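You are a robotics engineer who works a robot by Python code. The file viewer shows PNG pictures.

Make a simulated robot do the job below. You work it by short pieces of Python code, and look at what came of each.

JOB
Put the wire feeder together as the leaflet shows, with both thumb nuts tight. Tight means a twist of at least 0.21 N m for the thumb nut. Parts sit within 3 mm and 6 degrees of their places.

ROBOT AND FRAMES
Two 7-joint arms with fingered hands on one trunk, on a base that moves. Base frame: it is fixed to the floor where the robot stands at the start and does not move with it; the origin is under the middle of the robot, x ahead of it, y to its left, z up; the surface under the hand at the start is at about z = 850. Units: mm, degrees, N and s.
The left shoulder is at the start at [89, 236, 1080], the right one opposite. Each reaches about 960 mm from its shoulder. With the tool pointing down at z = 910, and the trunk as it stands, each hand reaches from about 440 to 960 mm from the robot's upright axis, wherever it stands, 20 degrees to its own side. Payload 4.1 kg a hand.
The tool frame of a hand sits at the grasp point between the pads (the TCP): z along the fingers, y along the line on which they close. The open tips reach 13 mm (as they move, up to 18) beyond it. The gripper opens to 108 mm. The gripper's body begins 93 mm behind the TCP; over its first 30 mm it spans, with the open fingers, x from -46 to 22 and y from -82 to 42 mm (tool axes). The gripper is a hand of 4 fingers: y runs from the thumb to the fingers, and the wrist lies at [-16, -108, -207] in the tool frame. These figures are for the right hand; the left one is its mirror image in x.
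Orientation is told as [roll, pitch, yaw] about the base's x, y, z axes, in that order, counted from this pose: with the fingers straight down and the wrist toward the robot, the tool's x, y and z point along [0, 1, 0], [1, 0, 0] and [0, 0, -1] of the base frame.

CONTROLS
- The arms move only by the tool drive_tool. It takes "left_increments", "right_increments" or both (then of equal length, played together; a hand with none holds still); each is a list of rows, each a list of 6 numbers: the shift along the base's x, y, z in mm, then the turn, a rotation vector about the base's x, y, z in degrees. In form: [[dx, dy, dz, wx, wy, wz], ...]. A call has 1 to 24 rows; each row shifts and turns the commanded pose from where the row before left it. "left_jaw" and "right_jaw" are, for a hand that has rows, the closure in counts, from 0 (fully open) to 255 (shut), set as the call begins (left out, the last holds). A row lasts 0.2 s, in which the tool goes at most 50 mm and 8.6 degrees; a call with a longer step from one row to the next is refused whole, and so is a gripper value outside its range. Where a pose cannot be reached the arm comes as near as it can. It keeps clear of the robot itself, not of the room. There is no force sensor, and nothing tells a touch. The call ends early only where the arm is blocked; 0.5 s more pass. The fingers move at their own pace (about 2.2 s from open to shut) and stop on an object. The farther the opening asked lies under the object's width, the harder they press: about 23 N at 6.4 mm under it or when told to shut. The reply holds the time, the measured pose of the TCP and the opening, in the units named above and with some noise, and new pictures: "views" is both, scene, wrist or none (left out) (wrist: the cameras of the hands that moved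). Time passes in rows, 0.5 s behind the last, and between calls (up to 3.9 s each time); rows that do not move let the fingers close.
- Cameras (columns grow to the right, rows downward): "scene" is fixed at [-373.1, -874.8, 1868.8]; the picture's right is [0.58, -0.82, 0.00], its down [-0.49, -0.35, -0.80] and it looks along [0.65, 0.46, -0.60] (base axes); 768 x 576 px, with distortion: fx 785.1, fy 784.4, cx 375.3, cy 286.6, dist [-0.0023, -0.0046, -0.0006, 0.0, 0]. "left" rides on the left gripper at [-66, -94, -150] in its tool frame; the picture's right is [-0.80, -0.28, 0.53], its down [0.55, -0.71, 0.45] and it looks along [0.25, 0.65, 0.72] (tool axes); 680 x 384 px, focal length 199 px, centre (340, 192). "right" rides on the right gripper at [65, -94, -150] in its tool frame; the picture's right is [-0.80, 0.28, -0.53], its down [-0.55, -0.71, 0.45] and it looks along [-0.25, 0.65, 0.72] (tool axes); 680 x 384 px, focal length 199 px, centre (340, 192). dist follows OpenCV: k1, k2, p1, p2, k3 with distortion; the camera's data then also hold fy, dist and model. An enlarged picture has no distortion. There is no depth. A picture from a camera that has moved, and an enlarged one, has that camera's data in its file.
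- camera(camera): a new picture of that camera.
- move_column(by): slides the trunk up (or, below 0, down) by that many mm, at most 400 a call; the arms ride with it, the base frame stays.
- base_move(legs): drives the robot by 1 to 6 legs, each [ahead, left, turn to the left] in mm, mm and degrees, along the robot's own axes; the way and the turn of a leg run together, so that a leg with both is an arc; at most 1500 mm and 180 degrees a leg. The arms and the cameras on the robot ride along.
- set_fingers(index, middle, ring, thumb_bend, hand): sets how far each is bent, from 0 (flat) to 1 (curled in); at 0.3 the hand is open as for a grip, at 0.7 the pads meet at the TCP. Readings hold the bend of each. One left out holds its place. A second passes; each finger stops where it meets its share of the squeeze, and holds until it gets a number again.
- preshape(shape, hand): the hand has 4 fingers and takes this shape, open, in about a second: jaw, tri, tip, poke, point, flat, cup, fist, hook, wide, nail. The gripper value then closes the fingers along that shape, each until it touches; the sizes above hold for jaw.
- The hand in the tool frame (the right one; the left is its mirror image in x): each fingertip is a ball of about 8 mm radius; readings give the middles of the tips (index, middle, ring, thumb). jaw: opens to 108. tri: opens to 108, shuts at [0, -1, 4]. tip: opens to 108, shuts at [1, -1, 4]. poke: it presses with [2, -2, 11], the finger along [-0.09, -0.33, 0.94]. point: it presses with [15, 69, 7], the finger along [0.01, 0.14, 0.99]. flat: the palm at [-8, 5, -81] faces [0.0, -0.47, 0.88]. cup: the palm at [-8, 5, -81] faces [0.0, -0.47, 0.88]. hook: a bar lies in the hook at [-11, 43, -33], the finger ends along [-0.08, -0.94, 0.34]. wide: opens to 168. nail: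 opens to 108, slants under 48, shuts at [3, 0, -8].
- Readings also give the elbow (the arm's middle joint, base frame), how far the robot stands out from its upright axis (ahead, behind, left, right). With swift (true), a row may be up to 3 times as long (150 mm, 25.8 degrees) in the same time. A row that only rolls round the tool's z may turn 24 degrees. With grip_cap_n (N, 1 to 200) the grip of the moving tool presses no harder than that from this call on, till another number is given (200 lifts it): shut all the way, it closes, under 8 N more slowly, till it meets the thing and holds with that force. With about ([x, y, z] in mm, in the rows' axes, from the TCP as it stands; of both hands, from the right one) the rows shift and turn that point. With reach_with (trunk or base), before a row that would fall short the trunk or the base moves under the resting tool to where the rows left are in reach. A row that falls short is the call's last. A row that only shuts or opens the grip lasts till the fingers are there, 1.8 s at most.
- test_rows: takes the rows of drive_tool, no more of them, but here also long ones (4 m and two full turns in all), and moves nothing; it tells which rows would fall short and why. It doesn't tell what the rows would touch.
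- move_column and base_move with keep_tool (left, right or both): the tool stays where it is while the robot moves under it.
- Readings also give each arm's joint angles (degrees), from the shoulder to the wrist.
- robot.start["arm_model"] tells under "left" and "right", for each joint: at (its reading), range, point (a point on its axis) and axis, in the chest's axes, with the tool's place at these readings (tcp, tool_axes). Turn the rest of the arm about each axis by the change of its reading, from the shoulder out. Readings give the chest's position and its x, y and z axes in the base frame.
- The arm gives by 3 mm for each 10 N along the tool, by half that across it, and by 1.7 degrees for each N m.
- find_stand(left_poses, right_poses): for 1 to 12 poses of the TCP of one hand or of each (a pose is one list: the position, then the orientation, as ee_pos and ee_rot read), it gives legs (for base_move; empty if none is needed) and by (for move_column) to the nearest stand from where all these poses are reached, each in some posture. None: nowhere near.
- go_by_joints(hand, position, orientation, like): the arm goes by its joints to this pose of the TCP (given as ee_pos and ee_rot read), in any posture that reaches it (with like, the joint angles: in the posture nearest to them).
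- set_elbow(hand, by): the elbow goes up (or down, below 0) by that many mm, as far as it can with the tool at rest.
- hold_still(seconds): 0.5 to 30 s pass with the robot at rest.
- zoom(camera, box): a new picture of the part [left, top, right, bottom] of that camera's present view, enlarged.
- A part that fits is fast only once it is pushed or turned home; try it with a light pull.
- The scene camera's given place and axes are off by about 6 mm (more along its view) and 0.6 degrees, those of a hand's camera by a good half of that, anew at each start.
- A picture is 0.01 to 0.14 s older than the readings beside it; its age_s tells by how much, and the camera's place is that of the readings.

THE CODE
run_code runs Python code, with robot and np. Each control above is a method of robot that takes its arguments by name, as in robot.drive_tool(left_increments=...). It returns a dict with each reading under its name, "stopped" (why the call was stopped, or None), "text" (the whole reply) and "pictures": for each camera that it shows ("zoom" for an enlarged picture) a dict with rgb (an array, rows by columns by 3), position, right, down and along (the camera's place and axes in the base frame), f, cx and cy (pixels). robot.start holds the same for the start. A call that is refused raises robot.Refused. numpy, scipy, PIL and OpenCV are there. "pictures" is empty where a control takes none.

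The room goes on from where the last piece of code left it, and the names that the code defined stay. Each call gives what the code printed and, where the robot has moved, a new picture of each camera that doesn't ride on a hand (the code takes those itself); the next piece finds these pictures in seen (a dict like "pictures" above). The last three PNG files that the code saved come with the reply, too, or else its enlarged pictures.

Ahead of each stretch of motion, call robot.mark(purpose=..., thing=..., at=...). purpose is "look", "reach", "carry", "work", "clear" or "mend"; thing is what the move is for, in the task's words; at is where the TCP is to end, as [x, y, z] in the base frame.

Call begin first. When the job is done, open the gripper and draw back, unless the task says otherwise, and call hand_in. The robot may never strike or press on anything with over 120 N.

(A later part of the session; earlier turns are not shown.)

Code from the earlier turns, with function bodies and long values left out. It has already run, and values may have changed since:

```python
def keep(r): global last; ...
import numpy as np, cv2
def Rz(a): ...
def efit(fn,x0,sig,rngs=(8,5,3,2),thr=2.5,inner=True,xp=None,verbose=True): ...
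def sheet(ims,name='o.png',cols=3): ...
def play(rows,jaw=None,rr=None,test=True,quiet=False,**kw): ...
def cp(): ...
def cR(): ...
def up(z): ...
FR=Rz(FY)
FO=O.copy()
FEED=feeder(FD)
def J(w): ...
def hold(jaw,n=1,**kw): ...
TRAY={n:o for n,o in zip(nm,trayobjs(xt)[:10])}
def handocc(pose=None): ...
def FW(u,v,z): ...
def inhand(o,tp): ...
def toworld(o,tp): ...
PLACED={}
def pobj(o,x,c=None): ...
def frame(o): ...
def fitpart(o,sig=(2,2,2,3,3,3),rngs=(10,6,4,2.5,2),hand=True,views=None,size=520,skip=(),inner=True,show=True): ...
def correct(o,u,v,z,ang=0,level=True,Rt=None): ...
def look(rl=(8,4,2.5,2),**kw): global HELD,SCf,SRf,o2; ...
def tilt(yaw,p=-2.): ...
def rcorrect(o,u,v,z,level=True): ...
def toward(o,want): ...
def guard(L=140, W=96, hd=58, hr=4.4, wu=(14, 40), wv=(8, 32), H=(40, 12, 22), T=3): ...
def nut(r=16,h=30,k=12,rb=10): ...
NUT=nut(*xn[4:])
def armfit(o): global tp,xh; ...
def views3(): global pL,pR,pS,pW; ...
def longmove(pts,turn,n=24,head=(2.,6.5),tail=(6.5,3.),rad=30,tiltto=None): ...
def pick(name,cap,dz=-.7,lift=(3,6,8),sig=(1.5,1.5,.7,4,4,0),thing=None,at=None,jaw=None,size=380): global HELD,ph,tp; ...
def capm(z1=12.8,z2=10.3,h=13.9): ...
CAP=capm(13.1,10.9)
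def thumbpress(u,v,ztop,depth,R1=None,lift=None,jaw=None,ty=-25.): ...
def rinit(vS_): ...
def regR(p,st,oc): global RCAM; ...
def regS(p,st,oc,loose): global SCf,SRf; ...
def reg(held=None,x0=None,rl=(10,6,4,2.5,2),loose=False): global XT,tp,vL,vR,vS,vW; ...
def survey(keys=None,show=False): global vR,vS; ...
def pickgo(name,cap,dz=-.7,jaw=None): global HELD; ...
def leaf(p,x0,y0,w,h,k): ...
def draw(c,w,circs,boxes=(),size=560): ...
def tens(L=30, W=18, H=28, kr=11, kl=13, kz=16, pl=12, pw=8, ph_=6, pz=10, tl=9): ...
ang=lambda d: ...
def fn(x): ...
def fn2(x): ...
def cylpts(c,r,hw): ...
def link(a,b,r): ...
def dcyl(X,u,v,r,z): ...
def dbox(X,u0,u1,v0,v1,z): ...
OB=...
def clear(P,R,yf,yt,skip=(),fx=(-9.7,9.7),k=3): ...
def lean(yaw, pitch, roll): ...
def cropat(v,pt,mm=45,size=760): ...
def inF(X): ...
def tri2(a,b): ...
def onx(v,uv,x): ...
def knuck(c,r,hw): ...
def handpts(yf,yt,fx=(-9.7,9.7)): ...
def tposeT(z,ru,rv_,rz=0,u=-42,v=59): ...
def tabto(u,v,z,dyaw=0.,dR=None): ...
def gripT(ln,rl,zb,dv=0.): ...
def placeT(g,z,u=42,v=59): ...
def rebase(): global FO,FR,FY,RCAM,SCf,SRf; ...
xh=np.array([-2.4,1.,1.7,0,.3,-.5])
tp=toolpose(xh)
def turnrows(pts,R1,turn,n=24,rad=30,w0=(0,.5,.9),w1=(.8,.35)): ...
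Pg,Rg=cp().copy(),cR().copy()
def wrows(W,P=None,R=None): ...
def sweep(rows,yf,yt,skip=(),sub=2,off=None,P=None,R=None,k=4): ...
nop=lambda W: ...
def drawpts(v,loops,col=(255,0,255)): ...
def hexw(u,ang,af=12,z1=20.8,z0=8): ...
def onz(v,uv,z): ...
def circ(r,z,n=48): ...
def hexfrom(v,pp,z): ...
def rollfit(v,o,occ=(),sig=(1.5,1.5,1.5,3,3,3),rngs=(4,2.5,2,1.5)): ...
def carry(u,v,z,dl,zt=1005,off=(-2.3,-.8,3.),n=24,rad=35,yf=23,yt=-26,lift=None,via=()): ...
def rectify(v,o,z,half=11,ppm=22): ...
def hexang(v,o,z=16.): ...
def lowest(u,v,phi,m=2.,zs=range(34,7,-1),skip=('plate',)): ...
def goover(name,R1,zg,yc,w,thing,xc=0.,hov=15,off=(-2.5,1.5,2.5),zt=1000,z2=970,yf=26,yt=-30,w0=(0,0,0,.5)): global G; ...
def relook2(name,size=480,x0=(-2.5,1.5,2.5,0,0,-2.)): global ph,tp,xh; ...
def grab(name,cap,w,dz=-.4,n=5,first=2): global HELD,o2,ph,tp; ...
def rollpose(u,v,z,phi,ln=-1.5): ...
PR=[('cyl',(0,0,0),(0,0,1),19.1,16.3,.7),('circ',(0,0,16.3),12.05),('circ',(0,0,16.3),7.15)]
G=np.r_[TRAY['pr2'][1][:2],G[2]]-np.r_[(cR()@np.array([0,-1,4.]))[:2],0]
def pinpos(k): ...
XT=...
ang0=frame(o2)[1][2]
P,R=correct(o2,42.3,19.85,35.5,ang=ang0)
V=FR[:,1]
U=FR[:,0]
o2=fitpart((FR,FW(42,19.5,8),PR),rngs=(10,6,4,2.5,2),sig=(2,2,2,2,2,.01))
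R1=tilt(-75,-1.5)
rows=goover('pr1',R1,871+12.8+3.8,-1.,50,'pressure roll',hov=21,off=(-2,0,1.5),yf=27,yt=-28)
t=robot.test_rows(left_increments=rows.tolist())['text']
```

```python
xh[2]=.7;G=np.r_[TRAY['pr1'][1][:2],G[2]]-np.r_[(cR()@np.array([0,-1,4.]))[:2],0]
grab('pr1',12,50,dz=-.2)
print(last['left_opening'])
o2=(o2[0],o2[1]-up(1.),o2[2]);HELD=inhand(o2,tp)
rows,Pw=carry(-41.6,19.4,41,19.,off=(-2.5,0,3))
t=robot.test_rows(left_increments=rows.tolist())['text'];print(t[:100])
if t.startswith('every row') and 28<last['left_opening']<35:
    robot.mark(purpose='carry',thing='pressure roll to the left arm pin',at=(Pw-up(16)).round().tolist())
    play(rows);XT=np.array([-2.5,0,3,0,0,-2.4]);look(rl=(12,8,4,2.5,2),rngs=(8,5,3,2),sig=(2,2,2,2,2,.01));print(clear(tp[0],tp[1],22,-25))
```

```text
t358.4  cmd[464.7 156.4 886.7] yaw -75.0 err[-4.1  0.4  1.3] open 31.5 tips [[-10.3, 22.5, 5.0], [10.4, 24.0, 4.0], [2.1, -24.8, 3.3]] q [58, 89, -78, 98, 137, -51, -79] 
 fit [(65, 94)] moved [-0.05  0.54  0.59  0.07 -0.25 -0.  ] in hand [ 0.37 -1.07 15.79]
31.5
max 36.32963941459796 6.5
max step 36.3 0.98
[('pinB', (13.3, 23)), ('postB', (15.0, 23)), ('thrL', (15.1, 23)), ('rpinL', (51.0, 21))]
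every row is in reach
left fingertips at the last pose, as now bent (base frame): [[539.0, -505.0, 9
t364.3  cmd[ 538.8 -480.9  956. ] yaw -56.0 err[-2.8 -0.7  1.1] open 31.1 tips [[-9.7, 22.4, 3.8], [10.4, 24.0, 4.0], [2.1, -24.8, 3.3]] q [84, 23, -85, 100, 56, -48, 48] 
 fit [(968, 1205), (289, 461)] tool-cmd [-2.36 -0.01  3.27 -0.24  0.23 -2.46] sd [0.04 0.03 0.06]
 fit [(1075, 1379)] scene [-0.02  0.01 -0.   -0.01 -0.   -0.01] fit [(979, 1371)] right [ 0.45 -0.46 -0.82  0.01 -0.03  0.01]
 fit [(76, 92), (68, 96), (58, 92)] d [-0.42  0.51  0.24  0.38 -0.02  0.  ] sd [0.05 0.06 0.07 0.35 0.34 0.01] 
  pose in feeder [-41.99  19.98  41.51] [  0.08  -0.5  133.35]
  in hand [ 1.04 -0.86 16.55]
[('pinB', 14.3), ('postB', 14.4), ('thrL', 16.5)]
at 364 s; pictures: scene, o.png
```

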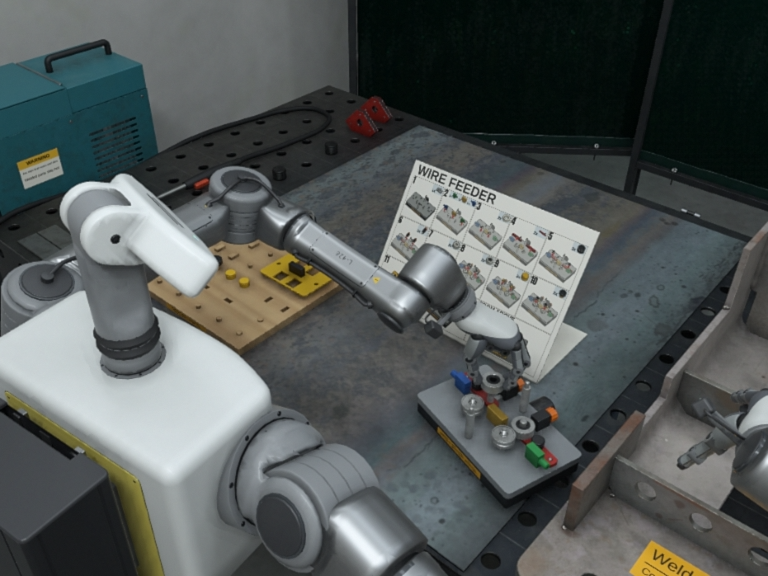

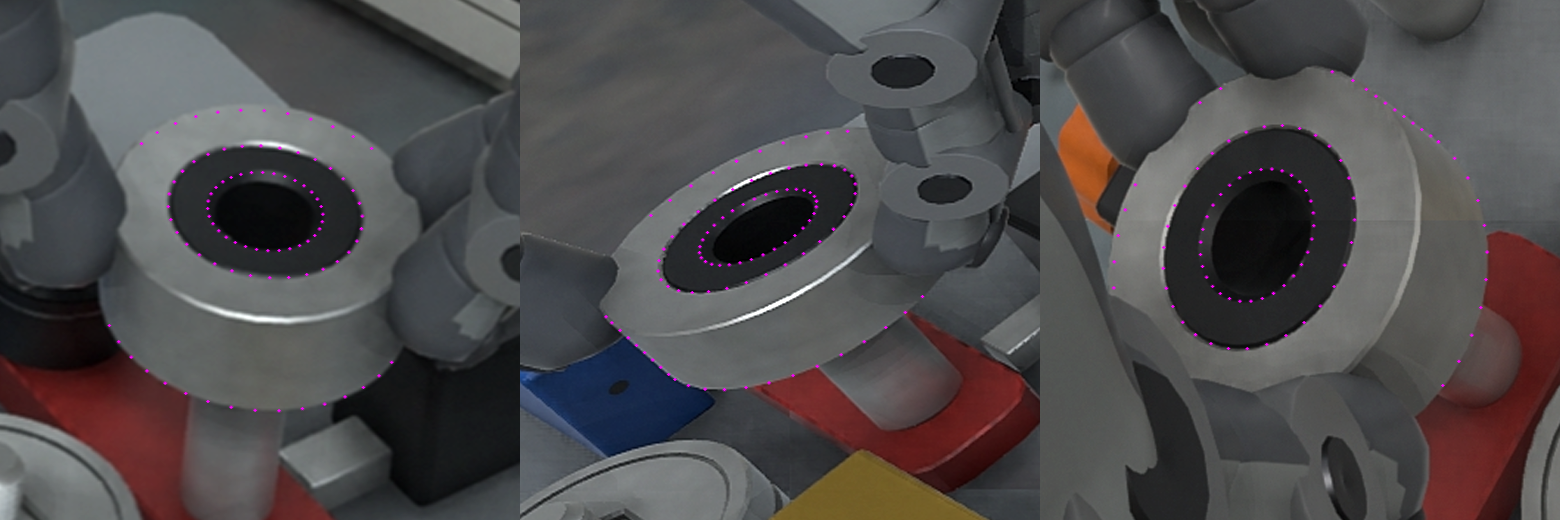

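```python
ang0=frame(o2)[1][2]
for z in (27,25,23):
    P,R=correct(o2,-41.8,19.9,z,ang=ang0,level=False);print(z,clear(P+XT[:3],tp[1],23,-24.5,k=3),clear(P+XT[:3],tp[1],27,-28,k=3))
P,R=correct(o2,-41.7,19.5,35.5,ang=ang0,level=False);P1,_=correct(o2,-41.8,20.,25,ang=ang0,level=False)
play(wrows([(P,R,2),(P1,None,5)]))
look(rl=(6,4,2.5,2),rngs=(8,5,3,2),sig=(2,2,2,2,2,.01));print(clear(tp[0],tp[1],23,-24.5))
```

```text
27 [('tL', 3.8), ('drL', 4.5), ('pinB', 10.3)] [('tL', 3.9), ('drL', 4.4), ('postB', 7.4)]
25 [('tL', 1.8), ('drL', 2.5), ('pinB', 9.7)] [('tL', 1.9), ('drL', 2.4), ('postB', 7.3)]
23 [('tL', -0.2), ('drL', 0.5), ('pinB', 9.4)] [('tL', -0.1), ('drL', 0.4), ('postB', 7.3)]
t366.1  cmd[ 538.8 -481.1  939.5] yaw -56.0 err[-2.4  1.2  0.3] open 31.1 tips [[-9.7, 22.4, 3.8], [10.4, 24.0, 4.0], [2.1, -24.8, 3.3]] q [83, 23, -86, 99, 54, -47, 48] 
 fit [(840, 1088), (182, 378)] tool-cmd [-3.19  0.21  2.53  0.03  0.37 -2.41] sd [0.04 0.03 0.07]
 fit [(927, 1209)] scene [ 0.01  0.   -0.   -0.    0.   -0.  ] fit [(945, 1324)] right [ 0.41 -0.34 -0.75 -0.02 -0.03 -0.  ]
 fit [(74, 92), (72, 97), (66, 92)] d [ 0.02 -0.09  0.12  0.36 -0.13  0.  ] sd [0.05 0.06 0.07 0.33 0.32 0.01] 
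  pose in feeder [-41.68  19.05  24.39] [  0.21  -0.44 133.4 ]
  in hand [ 0.99 -0.86 16.43]
[('tL', 0.9), ('drL', 1.9), ('pinB', 9.1)]
at 366 s; pictures: scene, o.png
```

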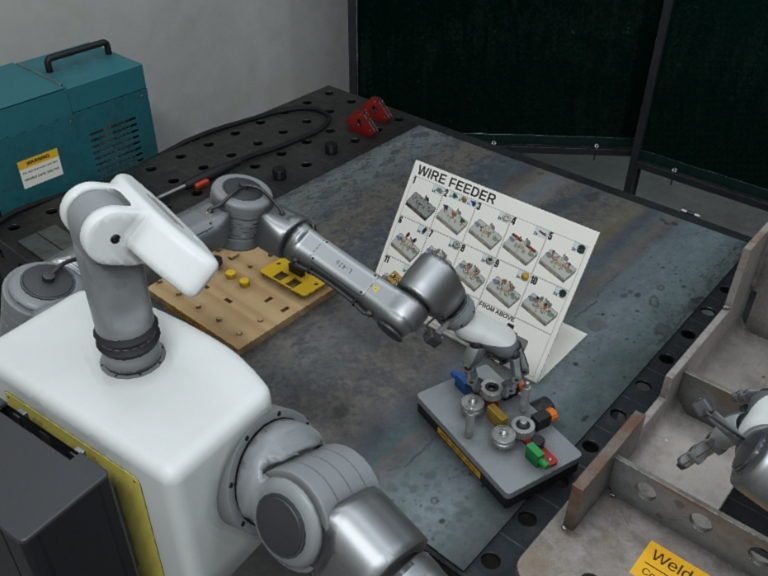

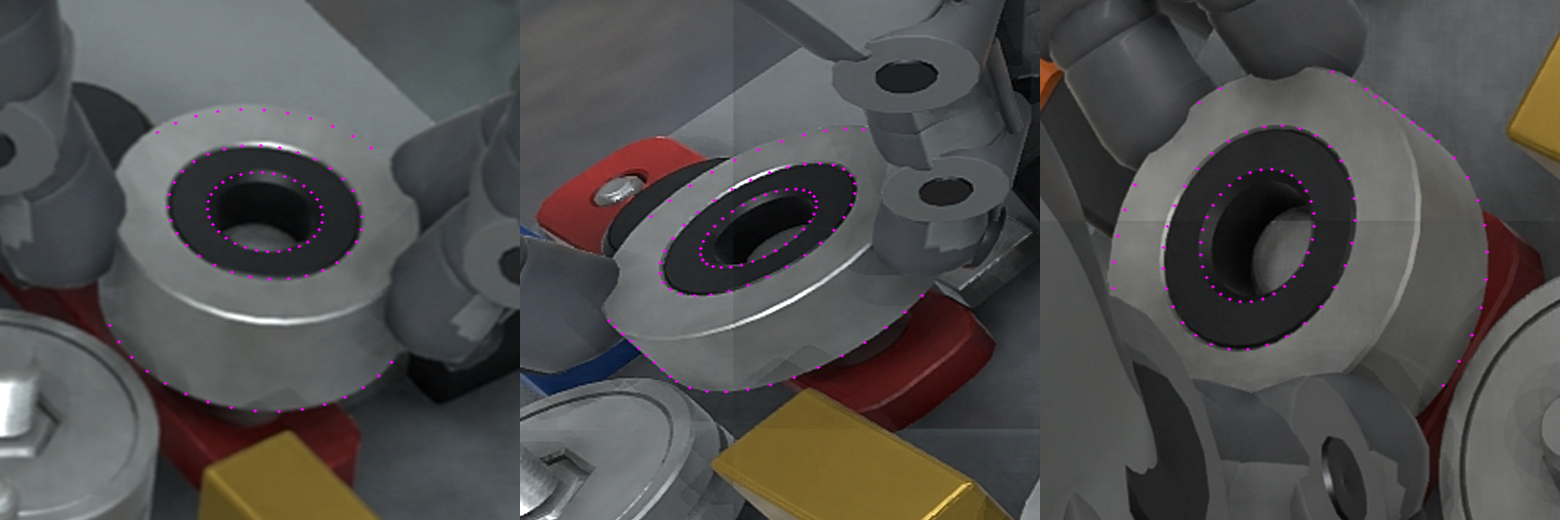

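```python
robot.mark(purpose='clear',thing='left pressure roll',at=(cp()+up(60)).round().tolist())
hold(J(40),n=1,grip_cap_n=200,quiet=True);HELD=None
views3();reg(None,x0=XT,rl=(6,4,2.5,2));o2=fitpart((FR,FW(-41.7,19.3,8),PR),rngs=(10,6,4,2.5,2),sig=(2,2,2,2,2,.01))
print(CAP,NUT,TRAY['yc1'][1],TRAY['yc2'][1])
```

```text
fit [(850, 1152), (209, 445)] tool-cmd [-2.93  0.64  2.92  0.04  0.38 -2.39] sd [0.04 0.03 0.07]
 fit [(944, 1311)] scene [ 0.01 -0.   -0.   -0.    0.   -0.01] fit [(955, 1418)] right [ 0.4  -0.34 -0.79 -0.01 -0.03  0.01]
 fit [(73, 84), (60, 84), (52, 77)] d [-0.12 -0.31  0.48  0.87  0.3  -0.  ] sd [0.06 0.06 0.08 0.29 0.34 0.01] 
  pose in feeder [-41.88  19.15   8.48] [ 0.87  0.3  -0.  ]
[('cyl', (0, 0, 0), (0, 0, 1), 10.9, 13.9, 1.1), ('circ', (0, 0, 13.1), 10.97), ('circ', (0, 0, 10.9), 10.97)] [('cyl', (0, 0, np.float64(13.81896787145522)), (0, 0, 1), np.float64(15.565563234413618), np.float64(11.84085776887551), 1.0), ('cyl', (0, 0, 0), (0, 0, 1), np.float64(9.80220369819884), np.float64(13.81896787145522), 0.6)] [578.29 177.18 871.  ] [573.41 132.43 871.  ]
at 367 s; pictures: scene, o.png
```

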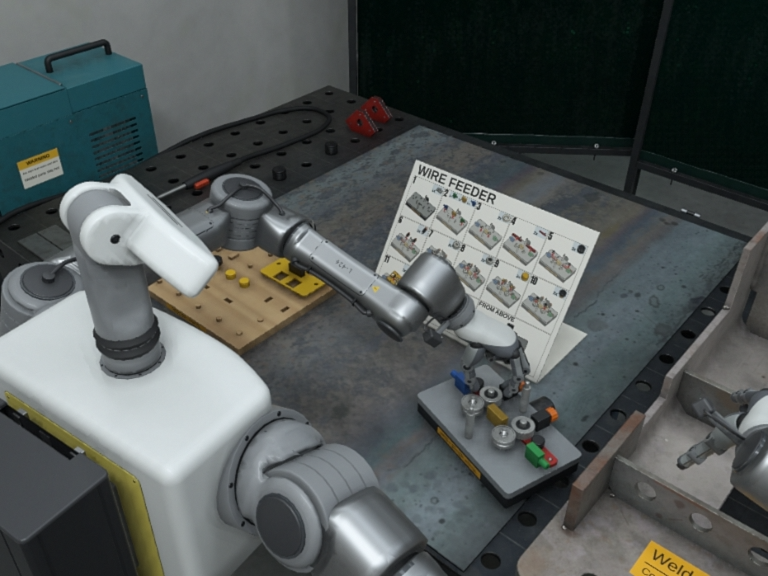

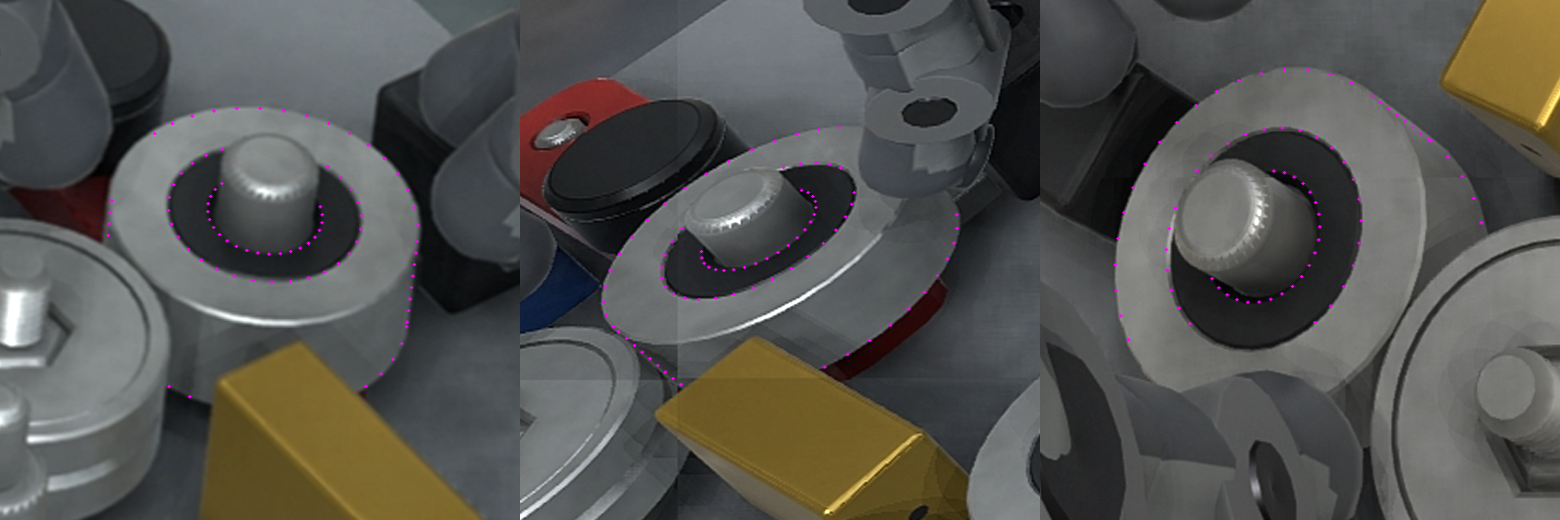

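```python
PLACED['prL']=o2;OB['prL']=('c',-41.8,19.2,19.2,24.6)
R1=tilt(-21.5,-1.5)
rows=goover('yc2',R1,871+11.4+3.8,-1.5,34,'yellow cap',hov=16,off=(-2.5,.5,1.),yf=27,yt=-28)
t=robot.test_rows(left_increments=rows.tolist())['text'];print(t[:100])
if t.startswith('every row'):
    robot.mark(purpose='reach',thing='yellow cap',at=G.round().tolist())
    play(rows);relook2('yc2',x0=(-2.5,.5,1.,0,0,-2.4))
```

```text
max 33.25630553733047 6.5
max step 33.3 1.88
[('tL', (4.9, 0)), ('drL', (5.4, 0)), ('postB', (7.7, 0)), ('pinB', (10.7, 1))]
every row is in reach
left fingertips at the last pose, as now bent (base frame): [[596.0, 113.0, 90
t373.2  cmd[577.2 131.4 901.2] yaw -21.5 err[-2.3  0.9  1.2] open 39.1 tips [[-8.2, 27.4, 4.9], [10.2, 27.0, 4.8], [1.9, -28.1, 3.0]] q [64, 86, -90, 108, 68, -22, 28] 
 fit [(307, 367), (91, 108)] tool-cmd [-2.68  1.42  2.19 -0.11  0.02 -2.56 -0.01 -0.12] [0.15 0.09 0.26]
at 373 s; pictures: scene, o.png
```

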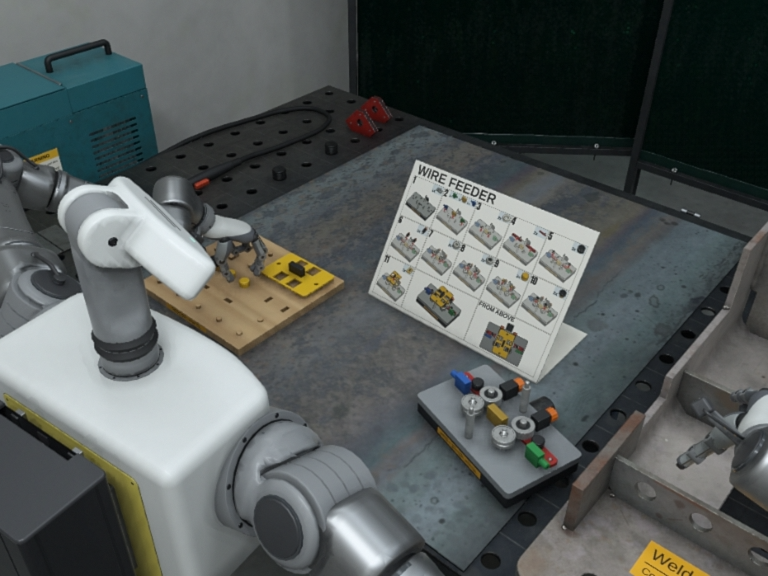

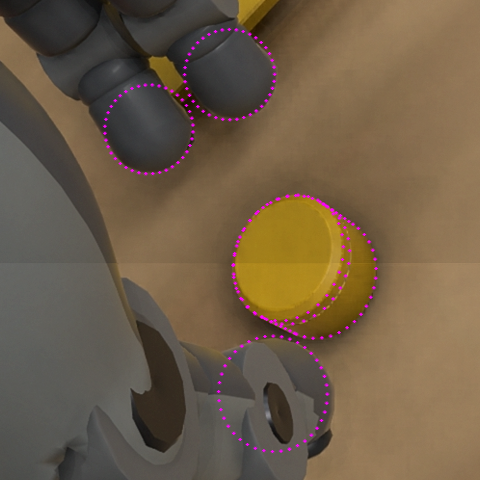

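```python
xh[2]=1.8;G=np.r_[TRAY['yc2'][1][:2],G[2]]-np.r_[(cR()@np.array([0,-1.5,4.]))[:2],0]
grab('yc2',7,30,dz=-.5)
print(last['left_opening'])
```

```text
t376.0  cmd[577.4 130.4 883.9] yaw -21.5 err[-1.7  1.7  1.9] open 15.0 tips [[-10.3, 15.5, 5.1], [8.8, 13.9, 4.3], [0.1, -17.3, 3.1]] q [62, 84, -89, 107, 66, -21, 29] 
 fit [(30, 42)] moved [ 1.9   1.1   0.03 -0.08  0.22 -0.  ] in hand [-1.89 -0.69 14.66]
15.0
at 376 s; pictures: scene, o.png
```

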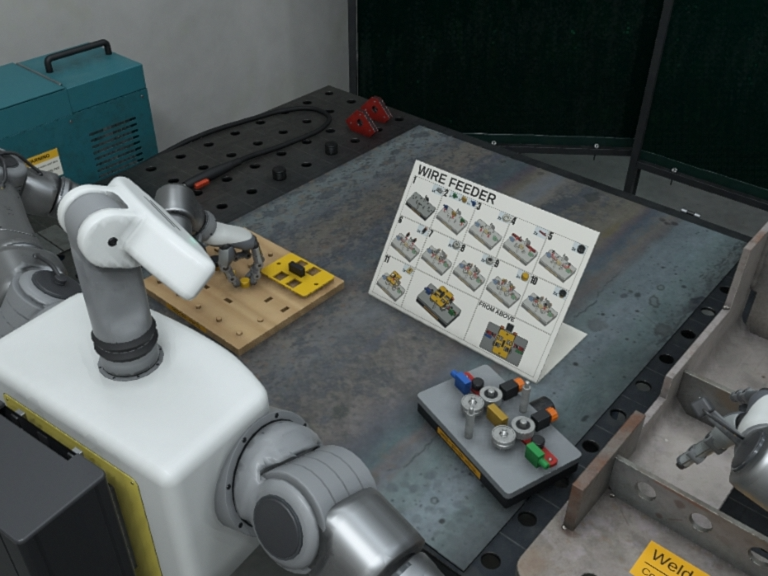

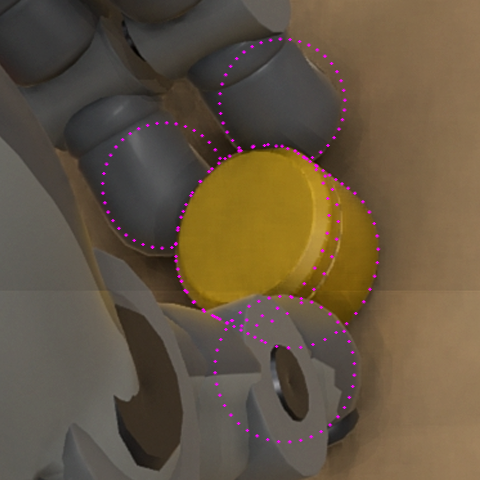

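```python
o2=(o2[0],tp[0]+tp[1]@np.array([-.8,-1,14.7]),o2[2]);HELD=inhand(o2,tp)
rows,Pw=carry(42.3,19.7,40,0.01,off=(-2.5,0,3),yf=15,yt=-17.5)
t=robot.test_rows(left_increments=rows.tolist())['text'];print(t[:100])
if t.startswith('every row'):
    robot.mark(purpose='carry',thing='yellow cap to the right arm pin',at=(Pw-up(15)).round().tolist())
    play(rows);XT=np.array([-2.5,0,3,0,0,-2.4]);look(rl=(12,8,4,2.5,2),rngs=(12,8,5,3,2),sig=(2,2,2,3,3,.01));print(clear(tp[0],tp[1],15,-17.5))
```

```text
max 38.85368889222737 6.5
max step 38.9 0.0
[('thrR', (13.4, 23)), ('rpinR', (14.1, 23)), ('tR', (15.0, 23)), ('postB', (16.9, 23))]
every row is in reach
left fingertips at the last pose, as now bent (base frame): [[514.0, -570.0, 9
t382.0  cmd[ 506.2 -556.6  952.9] yaw -21.5 err[-2.   2.9  2.2] open 13.4 tips [[-10.8, 13.2, 3.7], [9.7, 13.5, 4.7], [0.1, -17.3, 3.1]] q [87, 7, -87, 94, 43, -74, 90] 
 fit [(644, 866), (262, 445)] tool-cmd [-0.8   2.72  3.64 -0.41 -0.04 -2.63] sd [0.04 0.04 0.07]
 fit [(869, 1135)] scene [ 0.01 -0.01 -0.   -0.    0.   -0.01] fit [(773, 1191)] right [ 0.35 -0.4  -0.64  0.03 -0.05  0.02]
 fit [(28, 29), (36, 38), (31, 36)] d [ 0.88 -0.01 -0.07  0.39 -1.06  0.  ] sd [0.11 0.14 0.18 0.78 0.41 0.01] 
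  pose in feeder [40.26 20.26 40.57] [  0.48  -1.1  113.71]
  in hand [-1.87 -0.93 14.78]
[('thrR', 14.1), ('rpinR', 14.2), ('postB', 14.3)]
at 382 s; pictures: scene, o.png
```

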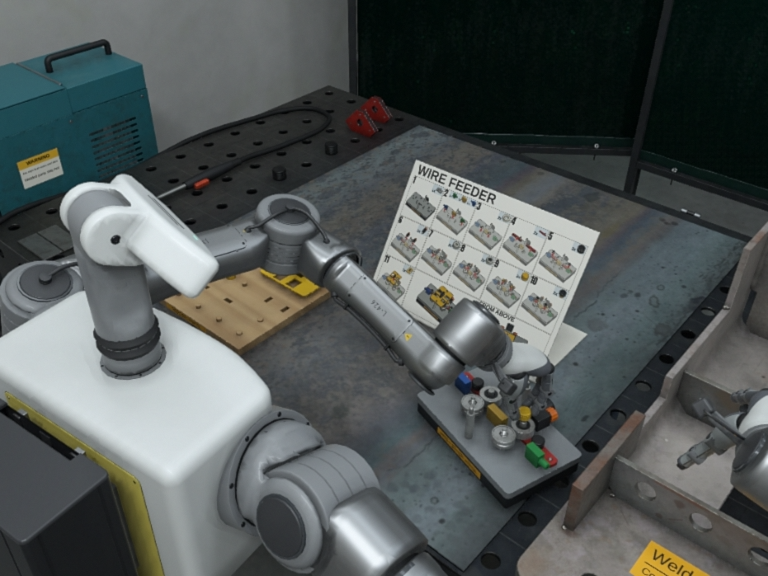

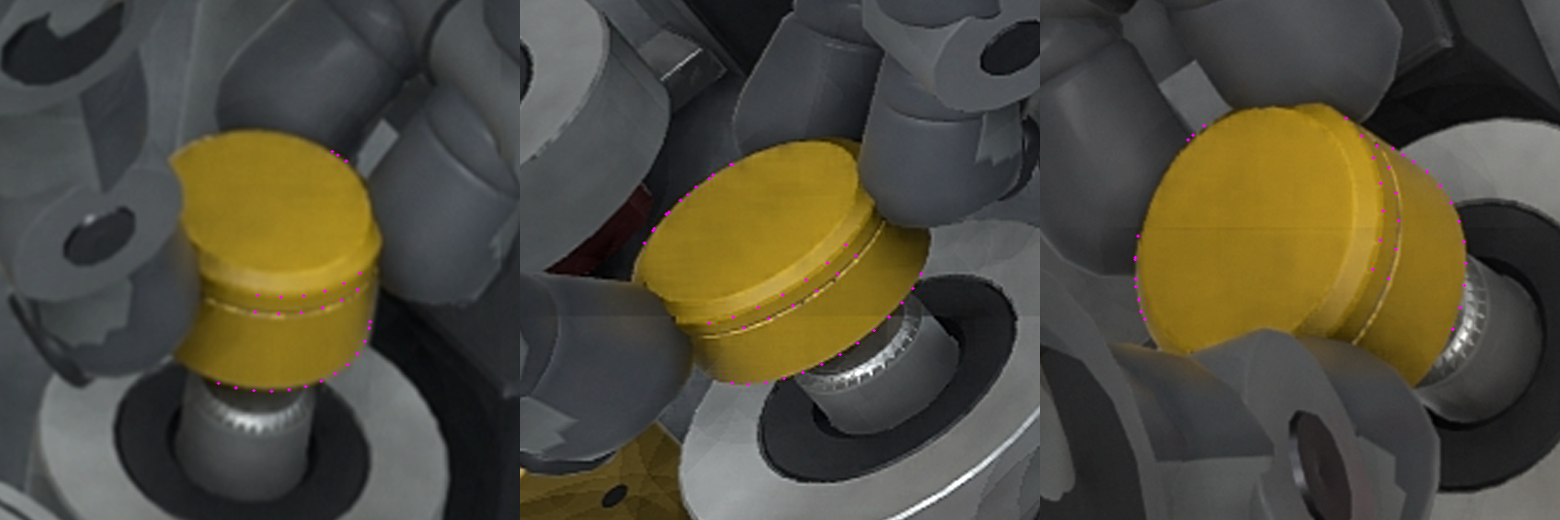

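```python
def pinfit(u,v):
    o=(FR,FW(u,v,0),[('cyl',(0,0,24.5),(0,0,1),6,8.6,1.5),('circ',(0,0,24.5),12.05),('cyl',(0,0,8.2),(0,0,1),19.1,16.3,.7)])
    oc=[(FR,FO,FEED),handocc(tp)]+[p for k,p in PLACED.items() if k[:2] not in('pr','ar')]+([toworld(HELD,tp)] if HELD else [])
    x,sd=efit(lambda x:[(v_,[pobj(o,np.r_[x,0,0,0])],oc) for v_ in (vS,vR,vL)],np.zeros(3),[1,1,.5],rngs=(6,4,2.5,2));p=inF(pobj(o,np.r_[x,0,0,0])[1]);print('pin',p);return p
pp=pinfit(42.3,19.7)
P,R=correct(o2,pp[0],pp[1],35.3,ang=frame(o2)[1][2])
play(wrows([(P,R,2)]))
look(rl=(6,4,2.5,2),rngs=(8,5,3,2),sig=(2,2,2,2,2,.01))
```

```text
fit [(69, 81), (70, 91), (38, 64)] pin [42.4  19.71  0.17]
t382.9  cmd[ 504.9 -558.7  947.6] yaw -21.5 err[-3.1  1.3  1.6] open 11.8 tips [[-10.8, 13.2, 3.7], [9.7, 13.5, 4.7], [-0.2, -17.2, 3.6]] q [88, 6, -87, 93, 44, -74, 90] 
 fit [(612, 782), (245, 397)] tool-cmd [-1.87  2.41  3.37 -0.36 -0.08 -2.64] sd [0.04 0.03 0.07]
 fit [(754, 1010)] scene [ 0.03  0.   -0.   -0.    0.    0.  ] fit [(702, 1101)] right [ 0.35 -0.41 -0.6   0.01 -0.05  0.02]
 fit [(26, 28), (36, 36), (31, 34)] d [ 0.07  0.03 -0.38  0.44  0.05 -0.  ] sd [0.11 0.14 0.19 0.8  0.41 0.01] 
  pose in feeder [43.16 18.98 34.64] [  0.5    0.13 113.71]
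  in hand [-1.94 -0.83 15.16]
at 383 s; pictures: scene, o.png
```

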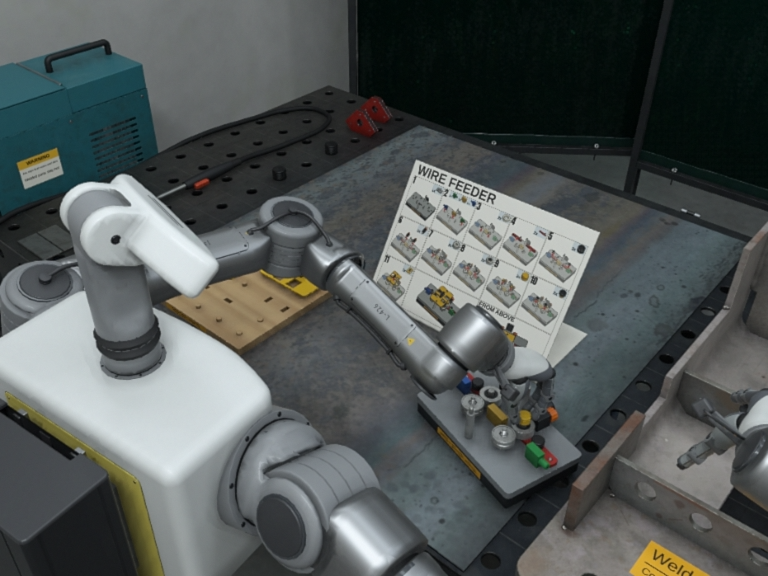

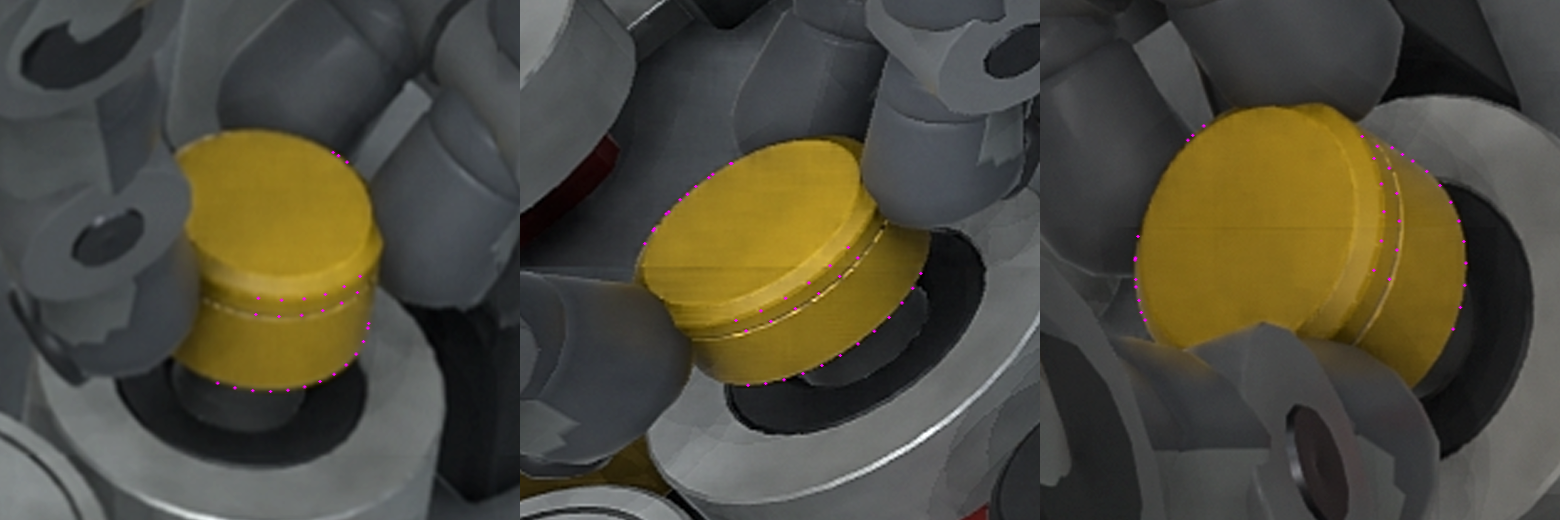

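```python
P,R=correct(o2,pp[0],pp[1],34.2,level=False)
play(wrows([(P,R,1),(P-up(9.2),None,5)]))
look(rl=(6,4,2.5,2),rngs=(10,6,4,2.5,2),sig=(2,2,2,2,2,.01))
```

```text
t384.5  cmd[ 505.8 -558.3  938. ] yaw -21.5 err[-1.5  2.4  1.3] open 12.5 tips [[-10.8, 13.2, 3.7], [9.7, 13.5, 4.7], [0.6, -17.1, 3.6]] q [87, 6, -88, 92, 43, -74, 90] 
 fit [(554, 697), (214, 345)] tool-cmd [-1.47  2.79  3.78 -0.33 -0.08 -2.62] sd [0.04 0.03 0.07]
 fit [(682, 895)] scene [-0.01 -0.   -0.   -0.    0.    0.  ] fit [(629, 936)] right [ 0.28 -0.45 -0.58  0.05 -0.06  0.01]
 fit [(30, 30), (39, 39), (32, 35)] d [ 0.08  0.2   0.28 -0.33 -0.47 -0.  ] sd [0.12 0.13 0.2  0.7  0.41 0.01] 
  pose in feeder [42.05 20.06 25.7 ] [  0.16  -0.32 113.73]
  in hand [-2.1  -0.69 14.88]
at 385 s; pictures: scene, o.png
```

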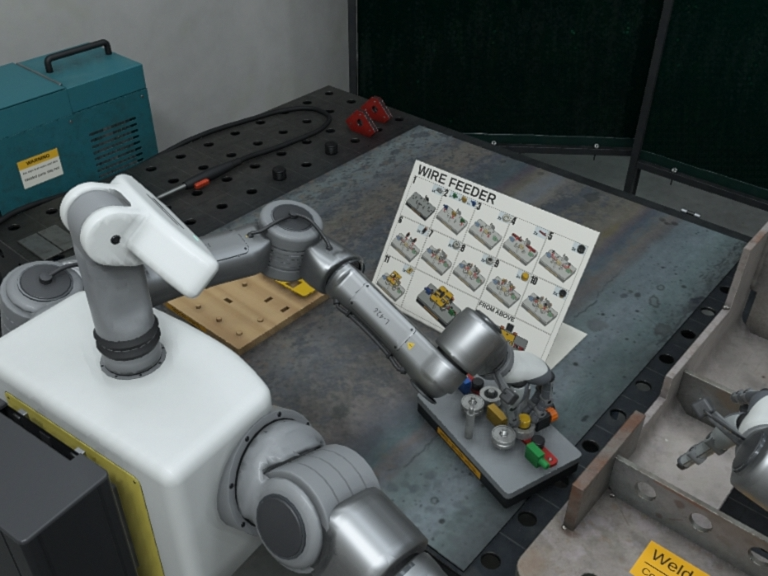

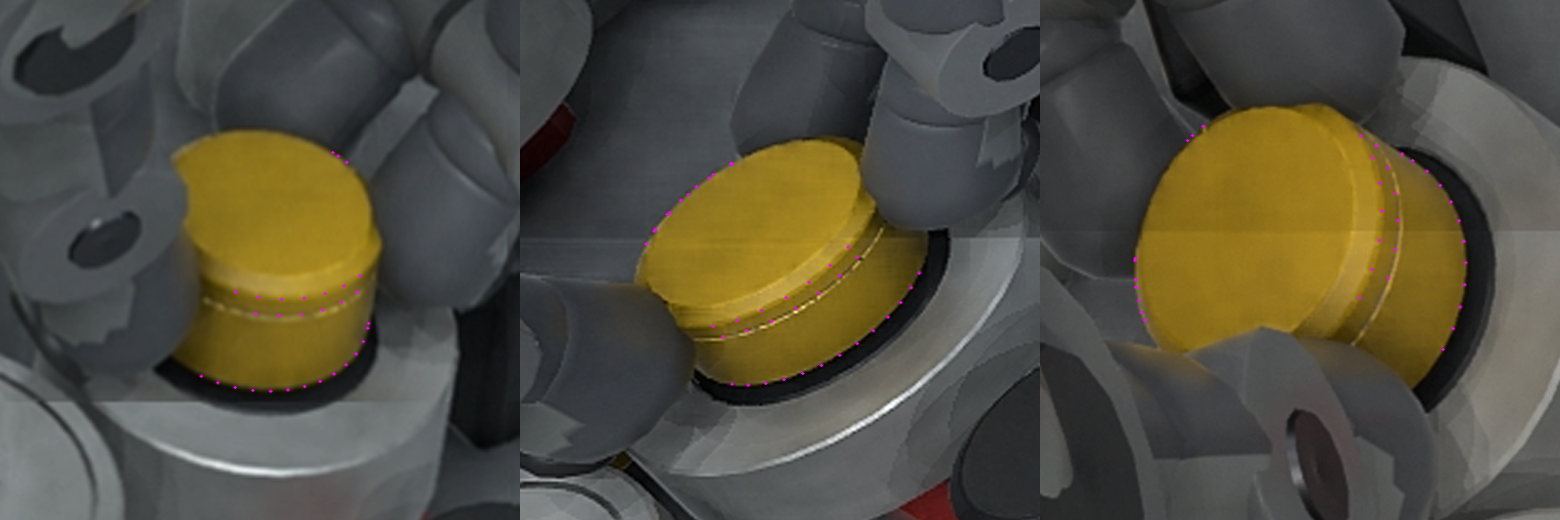

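```python
def cappress(u,v,ztop,depth=10,thing='press yellow cap home'):
    global Pg,HELD
    Pg=cp().copy();c=cp();T=FW(u,v,ztop)-tp[1]@np.array([.7,-24.,14.3])-XT[:3]
    robot.mark(purpose='work',thing=thing,at=(T+XT[:3]).round().tolist())
    z=T[2]+7;W=[(c,None,1),(np.r_[c[:2],z-3],None,2),(np.r_[c[:2]*.7+T[:2]*.3,z],None,1),(np.r_[c[:2]*.15+T[:2]*.85,z],None,1),(T+up(4),None,1),(T+up(1),None,1),(T-up(depth),None,4),(T-up(depth),None,1),(T+up(7),None,2)]
    rws=wrows(W);print(sweep(rws[:7],21,-22.5));play(rws,jaw=J(28),grip_cap_n=200);HELD=None
cappress(42.2,19.9,38.3)
views3();reg(None,x0=XT,rl=(10,6,4,2.5,2),loose=True);o2=fitpart((FR,FW(42.2,19.9,24.5),CAP),rngs=(10,6,4,2.5,2),sig=(2,2,2,2,2,.01))
```

```text
[('tR', (0.4, 0)), ('drR', (1.7, 0)), ('prR', (5.1, 0)), ('thrR', (6.2, 1))]
t388.8  cmd[ 525.8 -570.4  957.5] yaw -21.5 err[-2.6  2.5  0. ] open 26.4 tips [[-9.4, 21.2, 4.8], [8.6, 20.9, 3.7], [0.9, -23.3, 2.6]] q [89, 5, -86, 88, 46, -72, 87] 
 fit [(713, 906), (165, 295)] tool-cmd [-1.96  2.92  2.34 -0.43 -0.01 -2.63] sd [0.07 0.04 0.1 ]
 fit [(950, 1360)] scene [-0.04 -0.02 -0.03 -0.01  0.05 -0.02] fit [(911, 1377)] right [ 0.18 -0.34 -0.28  0.02 -0.12  0.04]
 fit [(81, 83), (80, 82), (71, 74)] d [-0.09  0.23 -0.04 -0.01 -0.06 -0.  ] sd [0.07 0.05 0.13 0.34 0.37 0.01] 
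  pose in feeder [42.12 20.13 24.46] [-0.01 -0.06 -0.  ]
at 389 s; pictures: scene, o.png
```

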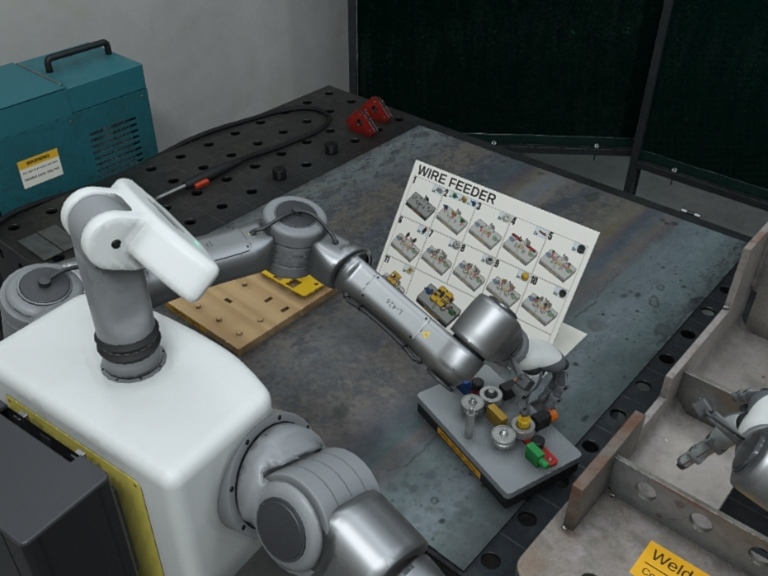

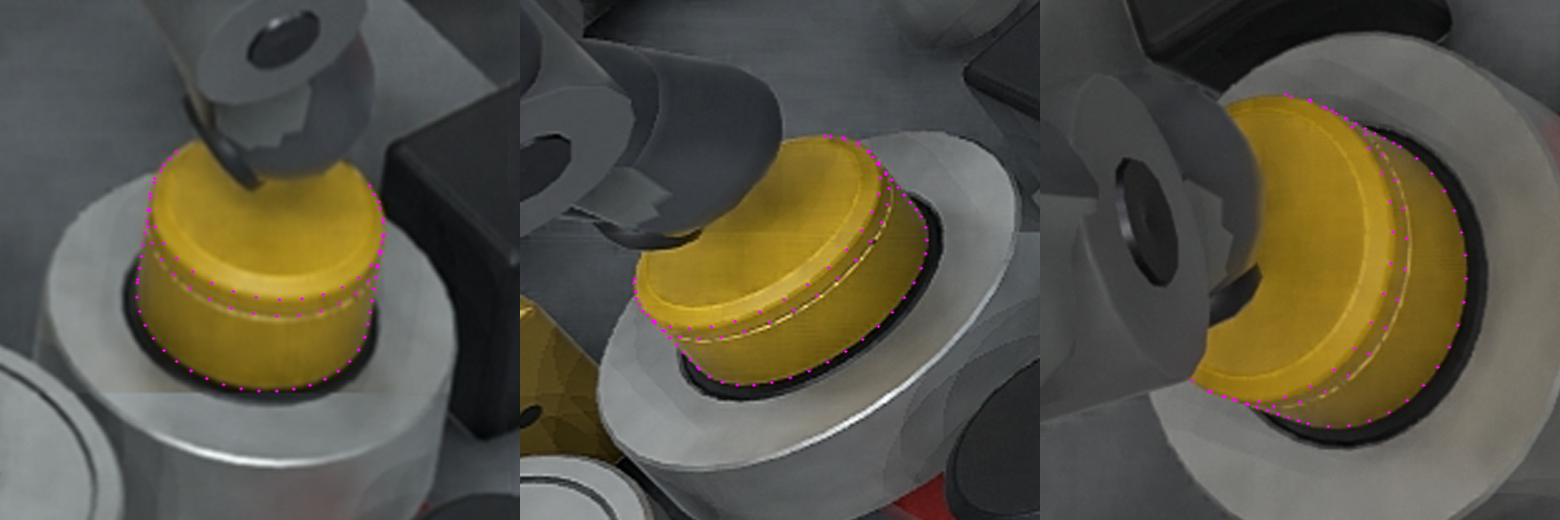

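```python
def pulltest(o,thing='light pull on yellow cap'):
    global o2
    c=cp();Pq=Pg-up(.3);robot.mark(purpose='work',thing=thing,at=(Pq+XT[:3]).round().tolist())
    play(wrows([(np.r_[c[:2]*.4+Pq[:2]*.6,c[2]],None,1),(np.r_[Pq[:2],c[2]-3],None,1),(Pq+up(3),None,2),(Pq,None,1)]),quiet=True)
    hold(255,n=1,grip_cap_n=2,quiet=True);print('gripped',last['left_opening'])
    play([[0,0,2.5,0,0,0]]*2)
    views3();reg(None,x0=XT,rl=(8,4,2.5,2));o2=fitpart((o[0],o[1]+up(2.),o[2]),rngs=(14,10,6,4,2.5,2),sig=(2,2,4,2,2,.01))
ycR=o2;pulltest(ycR)
```

```text
gripped 15.4
t392.1  cmd[ 505.8 -558.3  942.7] yaw -21.5 err[-2.7  2.6  1.1] open 14.3 tips [[-10.2, 16.3, 5.3], [9.0, 14.1, 3.9], [-0.9, -17.4, 3.0]] q [88, 6, -88, 93, 44, -74, 90] 
 fit [(571, 760), (216, 396)] tool-cmd [-1.8   3.29  2.7  -0.37 -0.02 -2.67] sd [0.03 0.02 0.06]
 fit [(686, 994)] scene [ 0.02 -0.02  0.   -0.    0.   -0.01] fit [(663, 1041)] right [ 0.45 -0.67 -0.43  0.06 -0.09  0.03]
 fit [(33, 36), (43, 43), (41, 43)] d [ 0.3  -0.24  0.09 -0.16  1.04  0.  ] sd [0.09 0.11 0.15 0.65 0.36 0.01] 
  pose in feeder [42.23 19.86 26.55] [-0.17  0.98  0.  ]
at 392 s; pictures: scene, o.png
```

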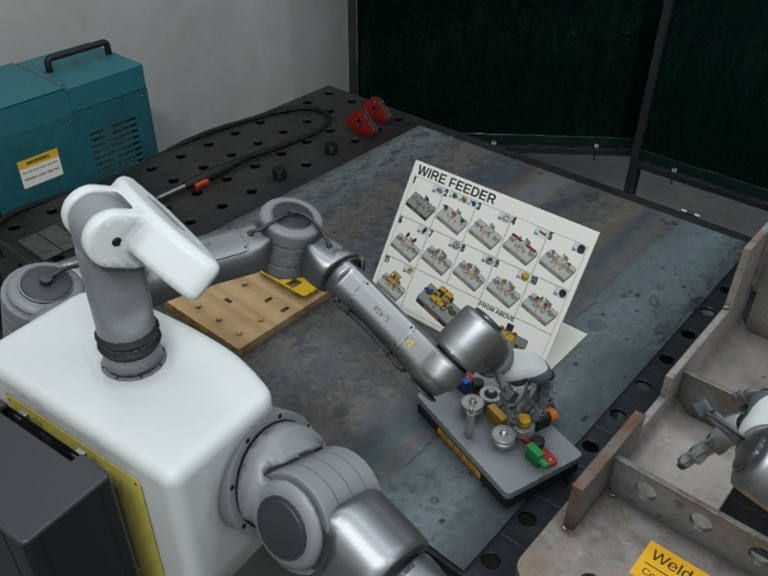

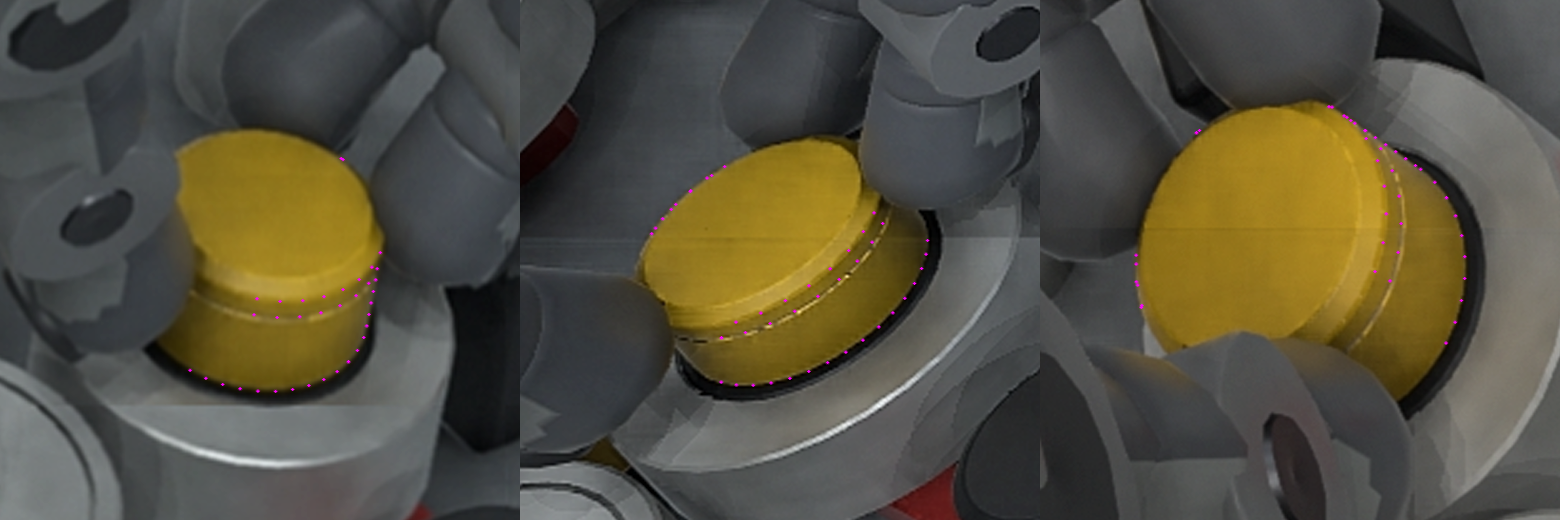

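```python
cap_=o2
for k,dz in (('prR',2),('armR',.7),('bcR',0)):
    o=PLACED[k];oc=[(FR,FO,FEED),handocc(tp),cap_]+[p for kk,p in PLACED.items() if kk!=k];o=(o[0],o[1]+up(dz),o[2])
    x,sd=efit(lambda x:[(v,[pobj(o,x)],oc) for v in(vS,vR,vL,vW)],np.zeros(6),[1,1,2,2,2,.5 if k=='armR' else .01],rngs=(8,5,3,2));print(k,*frame(pobj(o,x)),' before',*frame(PLACED[k]))
sheet([cropat(v,FW(70,20,15),45,600)['rgb'] for v in (vS,vR)],'k.png')
```

```text
fit [(36, 37), (34, 39), (26, 32), (31, 32)] prR [42.43 19.55 10.24] [-0.31 -0.08  0.  ]  before [42.52 19.59  8.32] [-0.02 -1.29 -0.  ]
 fit [(44, 51), (51, 65), (10, 10), (40, 50)] armR [80.16 19.93  1.78] [-0.19  0.5   0.37]  before [80.42 20.2   0.31] [ 0.4  -0.2   0.32]
 fit [(75, 82), (93, 105), (85, 94), (86, 94)] bcR [80.   20.06  9.43] [-1.51 -0.75  0.01]  before [80.13 20.12  9.57] [-0.79 -1.28 -0.01]
at 392 s; pictures: k.png
```

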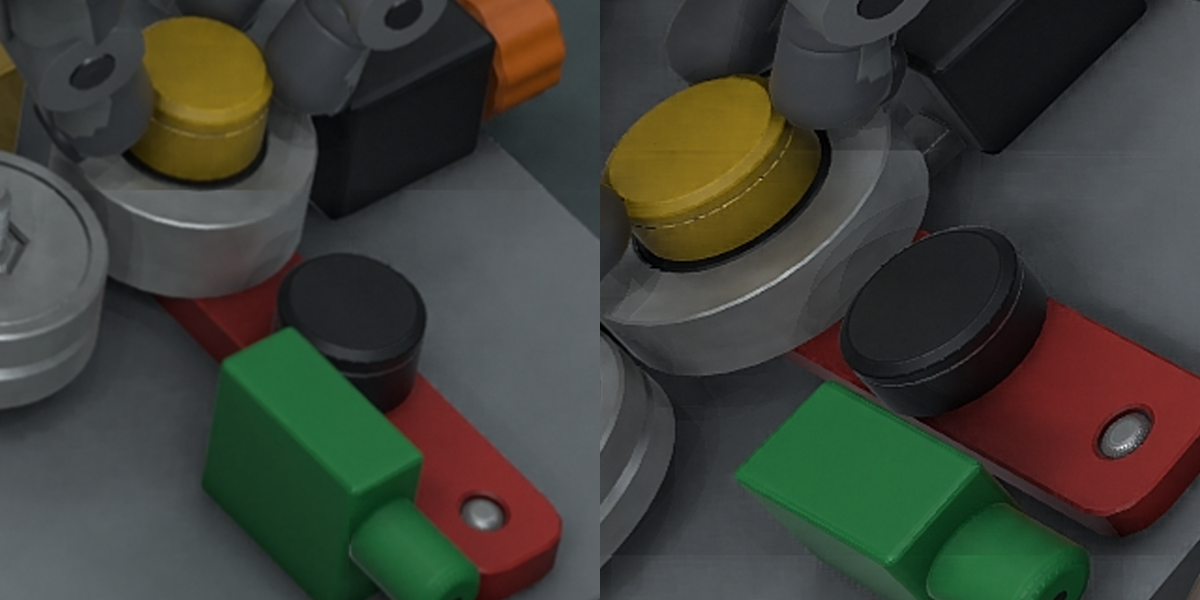

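```python
PLACED['ycR']=ycR;OB['ycR']=('c',42.2,20,11,38.4)
robot.mark(purpose='clear',thing='right yellow cap',at=(cp()+up(60)).round().tolist())
play([[0,0,-2,0,0,0]],jaw=J(30),grip_cap_n=200,quiet=True)
R1=tilt(-21.5,-1.5)
rows=goover('yc1',R1,871+11.4+3.8,-1.5,30,'yellow cap',hov=16,off=(-2.5,1.4,1.8),yf=22,yt=-23.5,xc=-.8)
t=robot.test_rows(left_increments=rows.tolist())['text'];print(t[:100])
if t.startswith('every row'):
    robot.mark(purpose='reach',thing='second yellow cap',at=G.round().tolist())
    play(rows);relook2('yc1',x0=(-2.5,1.4,1.8,0,0,-2.5))
```

```text
max 38.998898916345205 6.5
max step 39.0 0.07
[('thrR', (4.7, 0)), ('ycR', (5.5, 0)), ('tR', (5.9, 0)), ('pinB', (15.2, 2))]
every row is in reach
left fingertips at the last pose, as now bent (base frame): [[595.0, 160.0, 89
t399.2  cmd[582.4 176.  900.4] yaw -21.5 err[-3.2  2.6  1.5] open 28.1 tips [[-9.1, 22.5, 3.7], [8.5, 22.5, 4.5], [1.4, -23.3, 2.8]] q [67, 86, -93, 102, 84, -20, 11] 
 fit [(343, 410), (64, 78)] tool-cmd [-3.51  4.2   1.59 -0.02 -0.02 -2.46 -0.05 -0.03] [0.17 0.1  0.3 ]
at 399 s; pictures: scene, o.png
```

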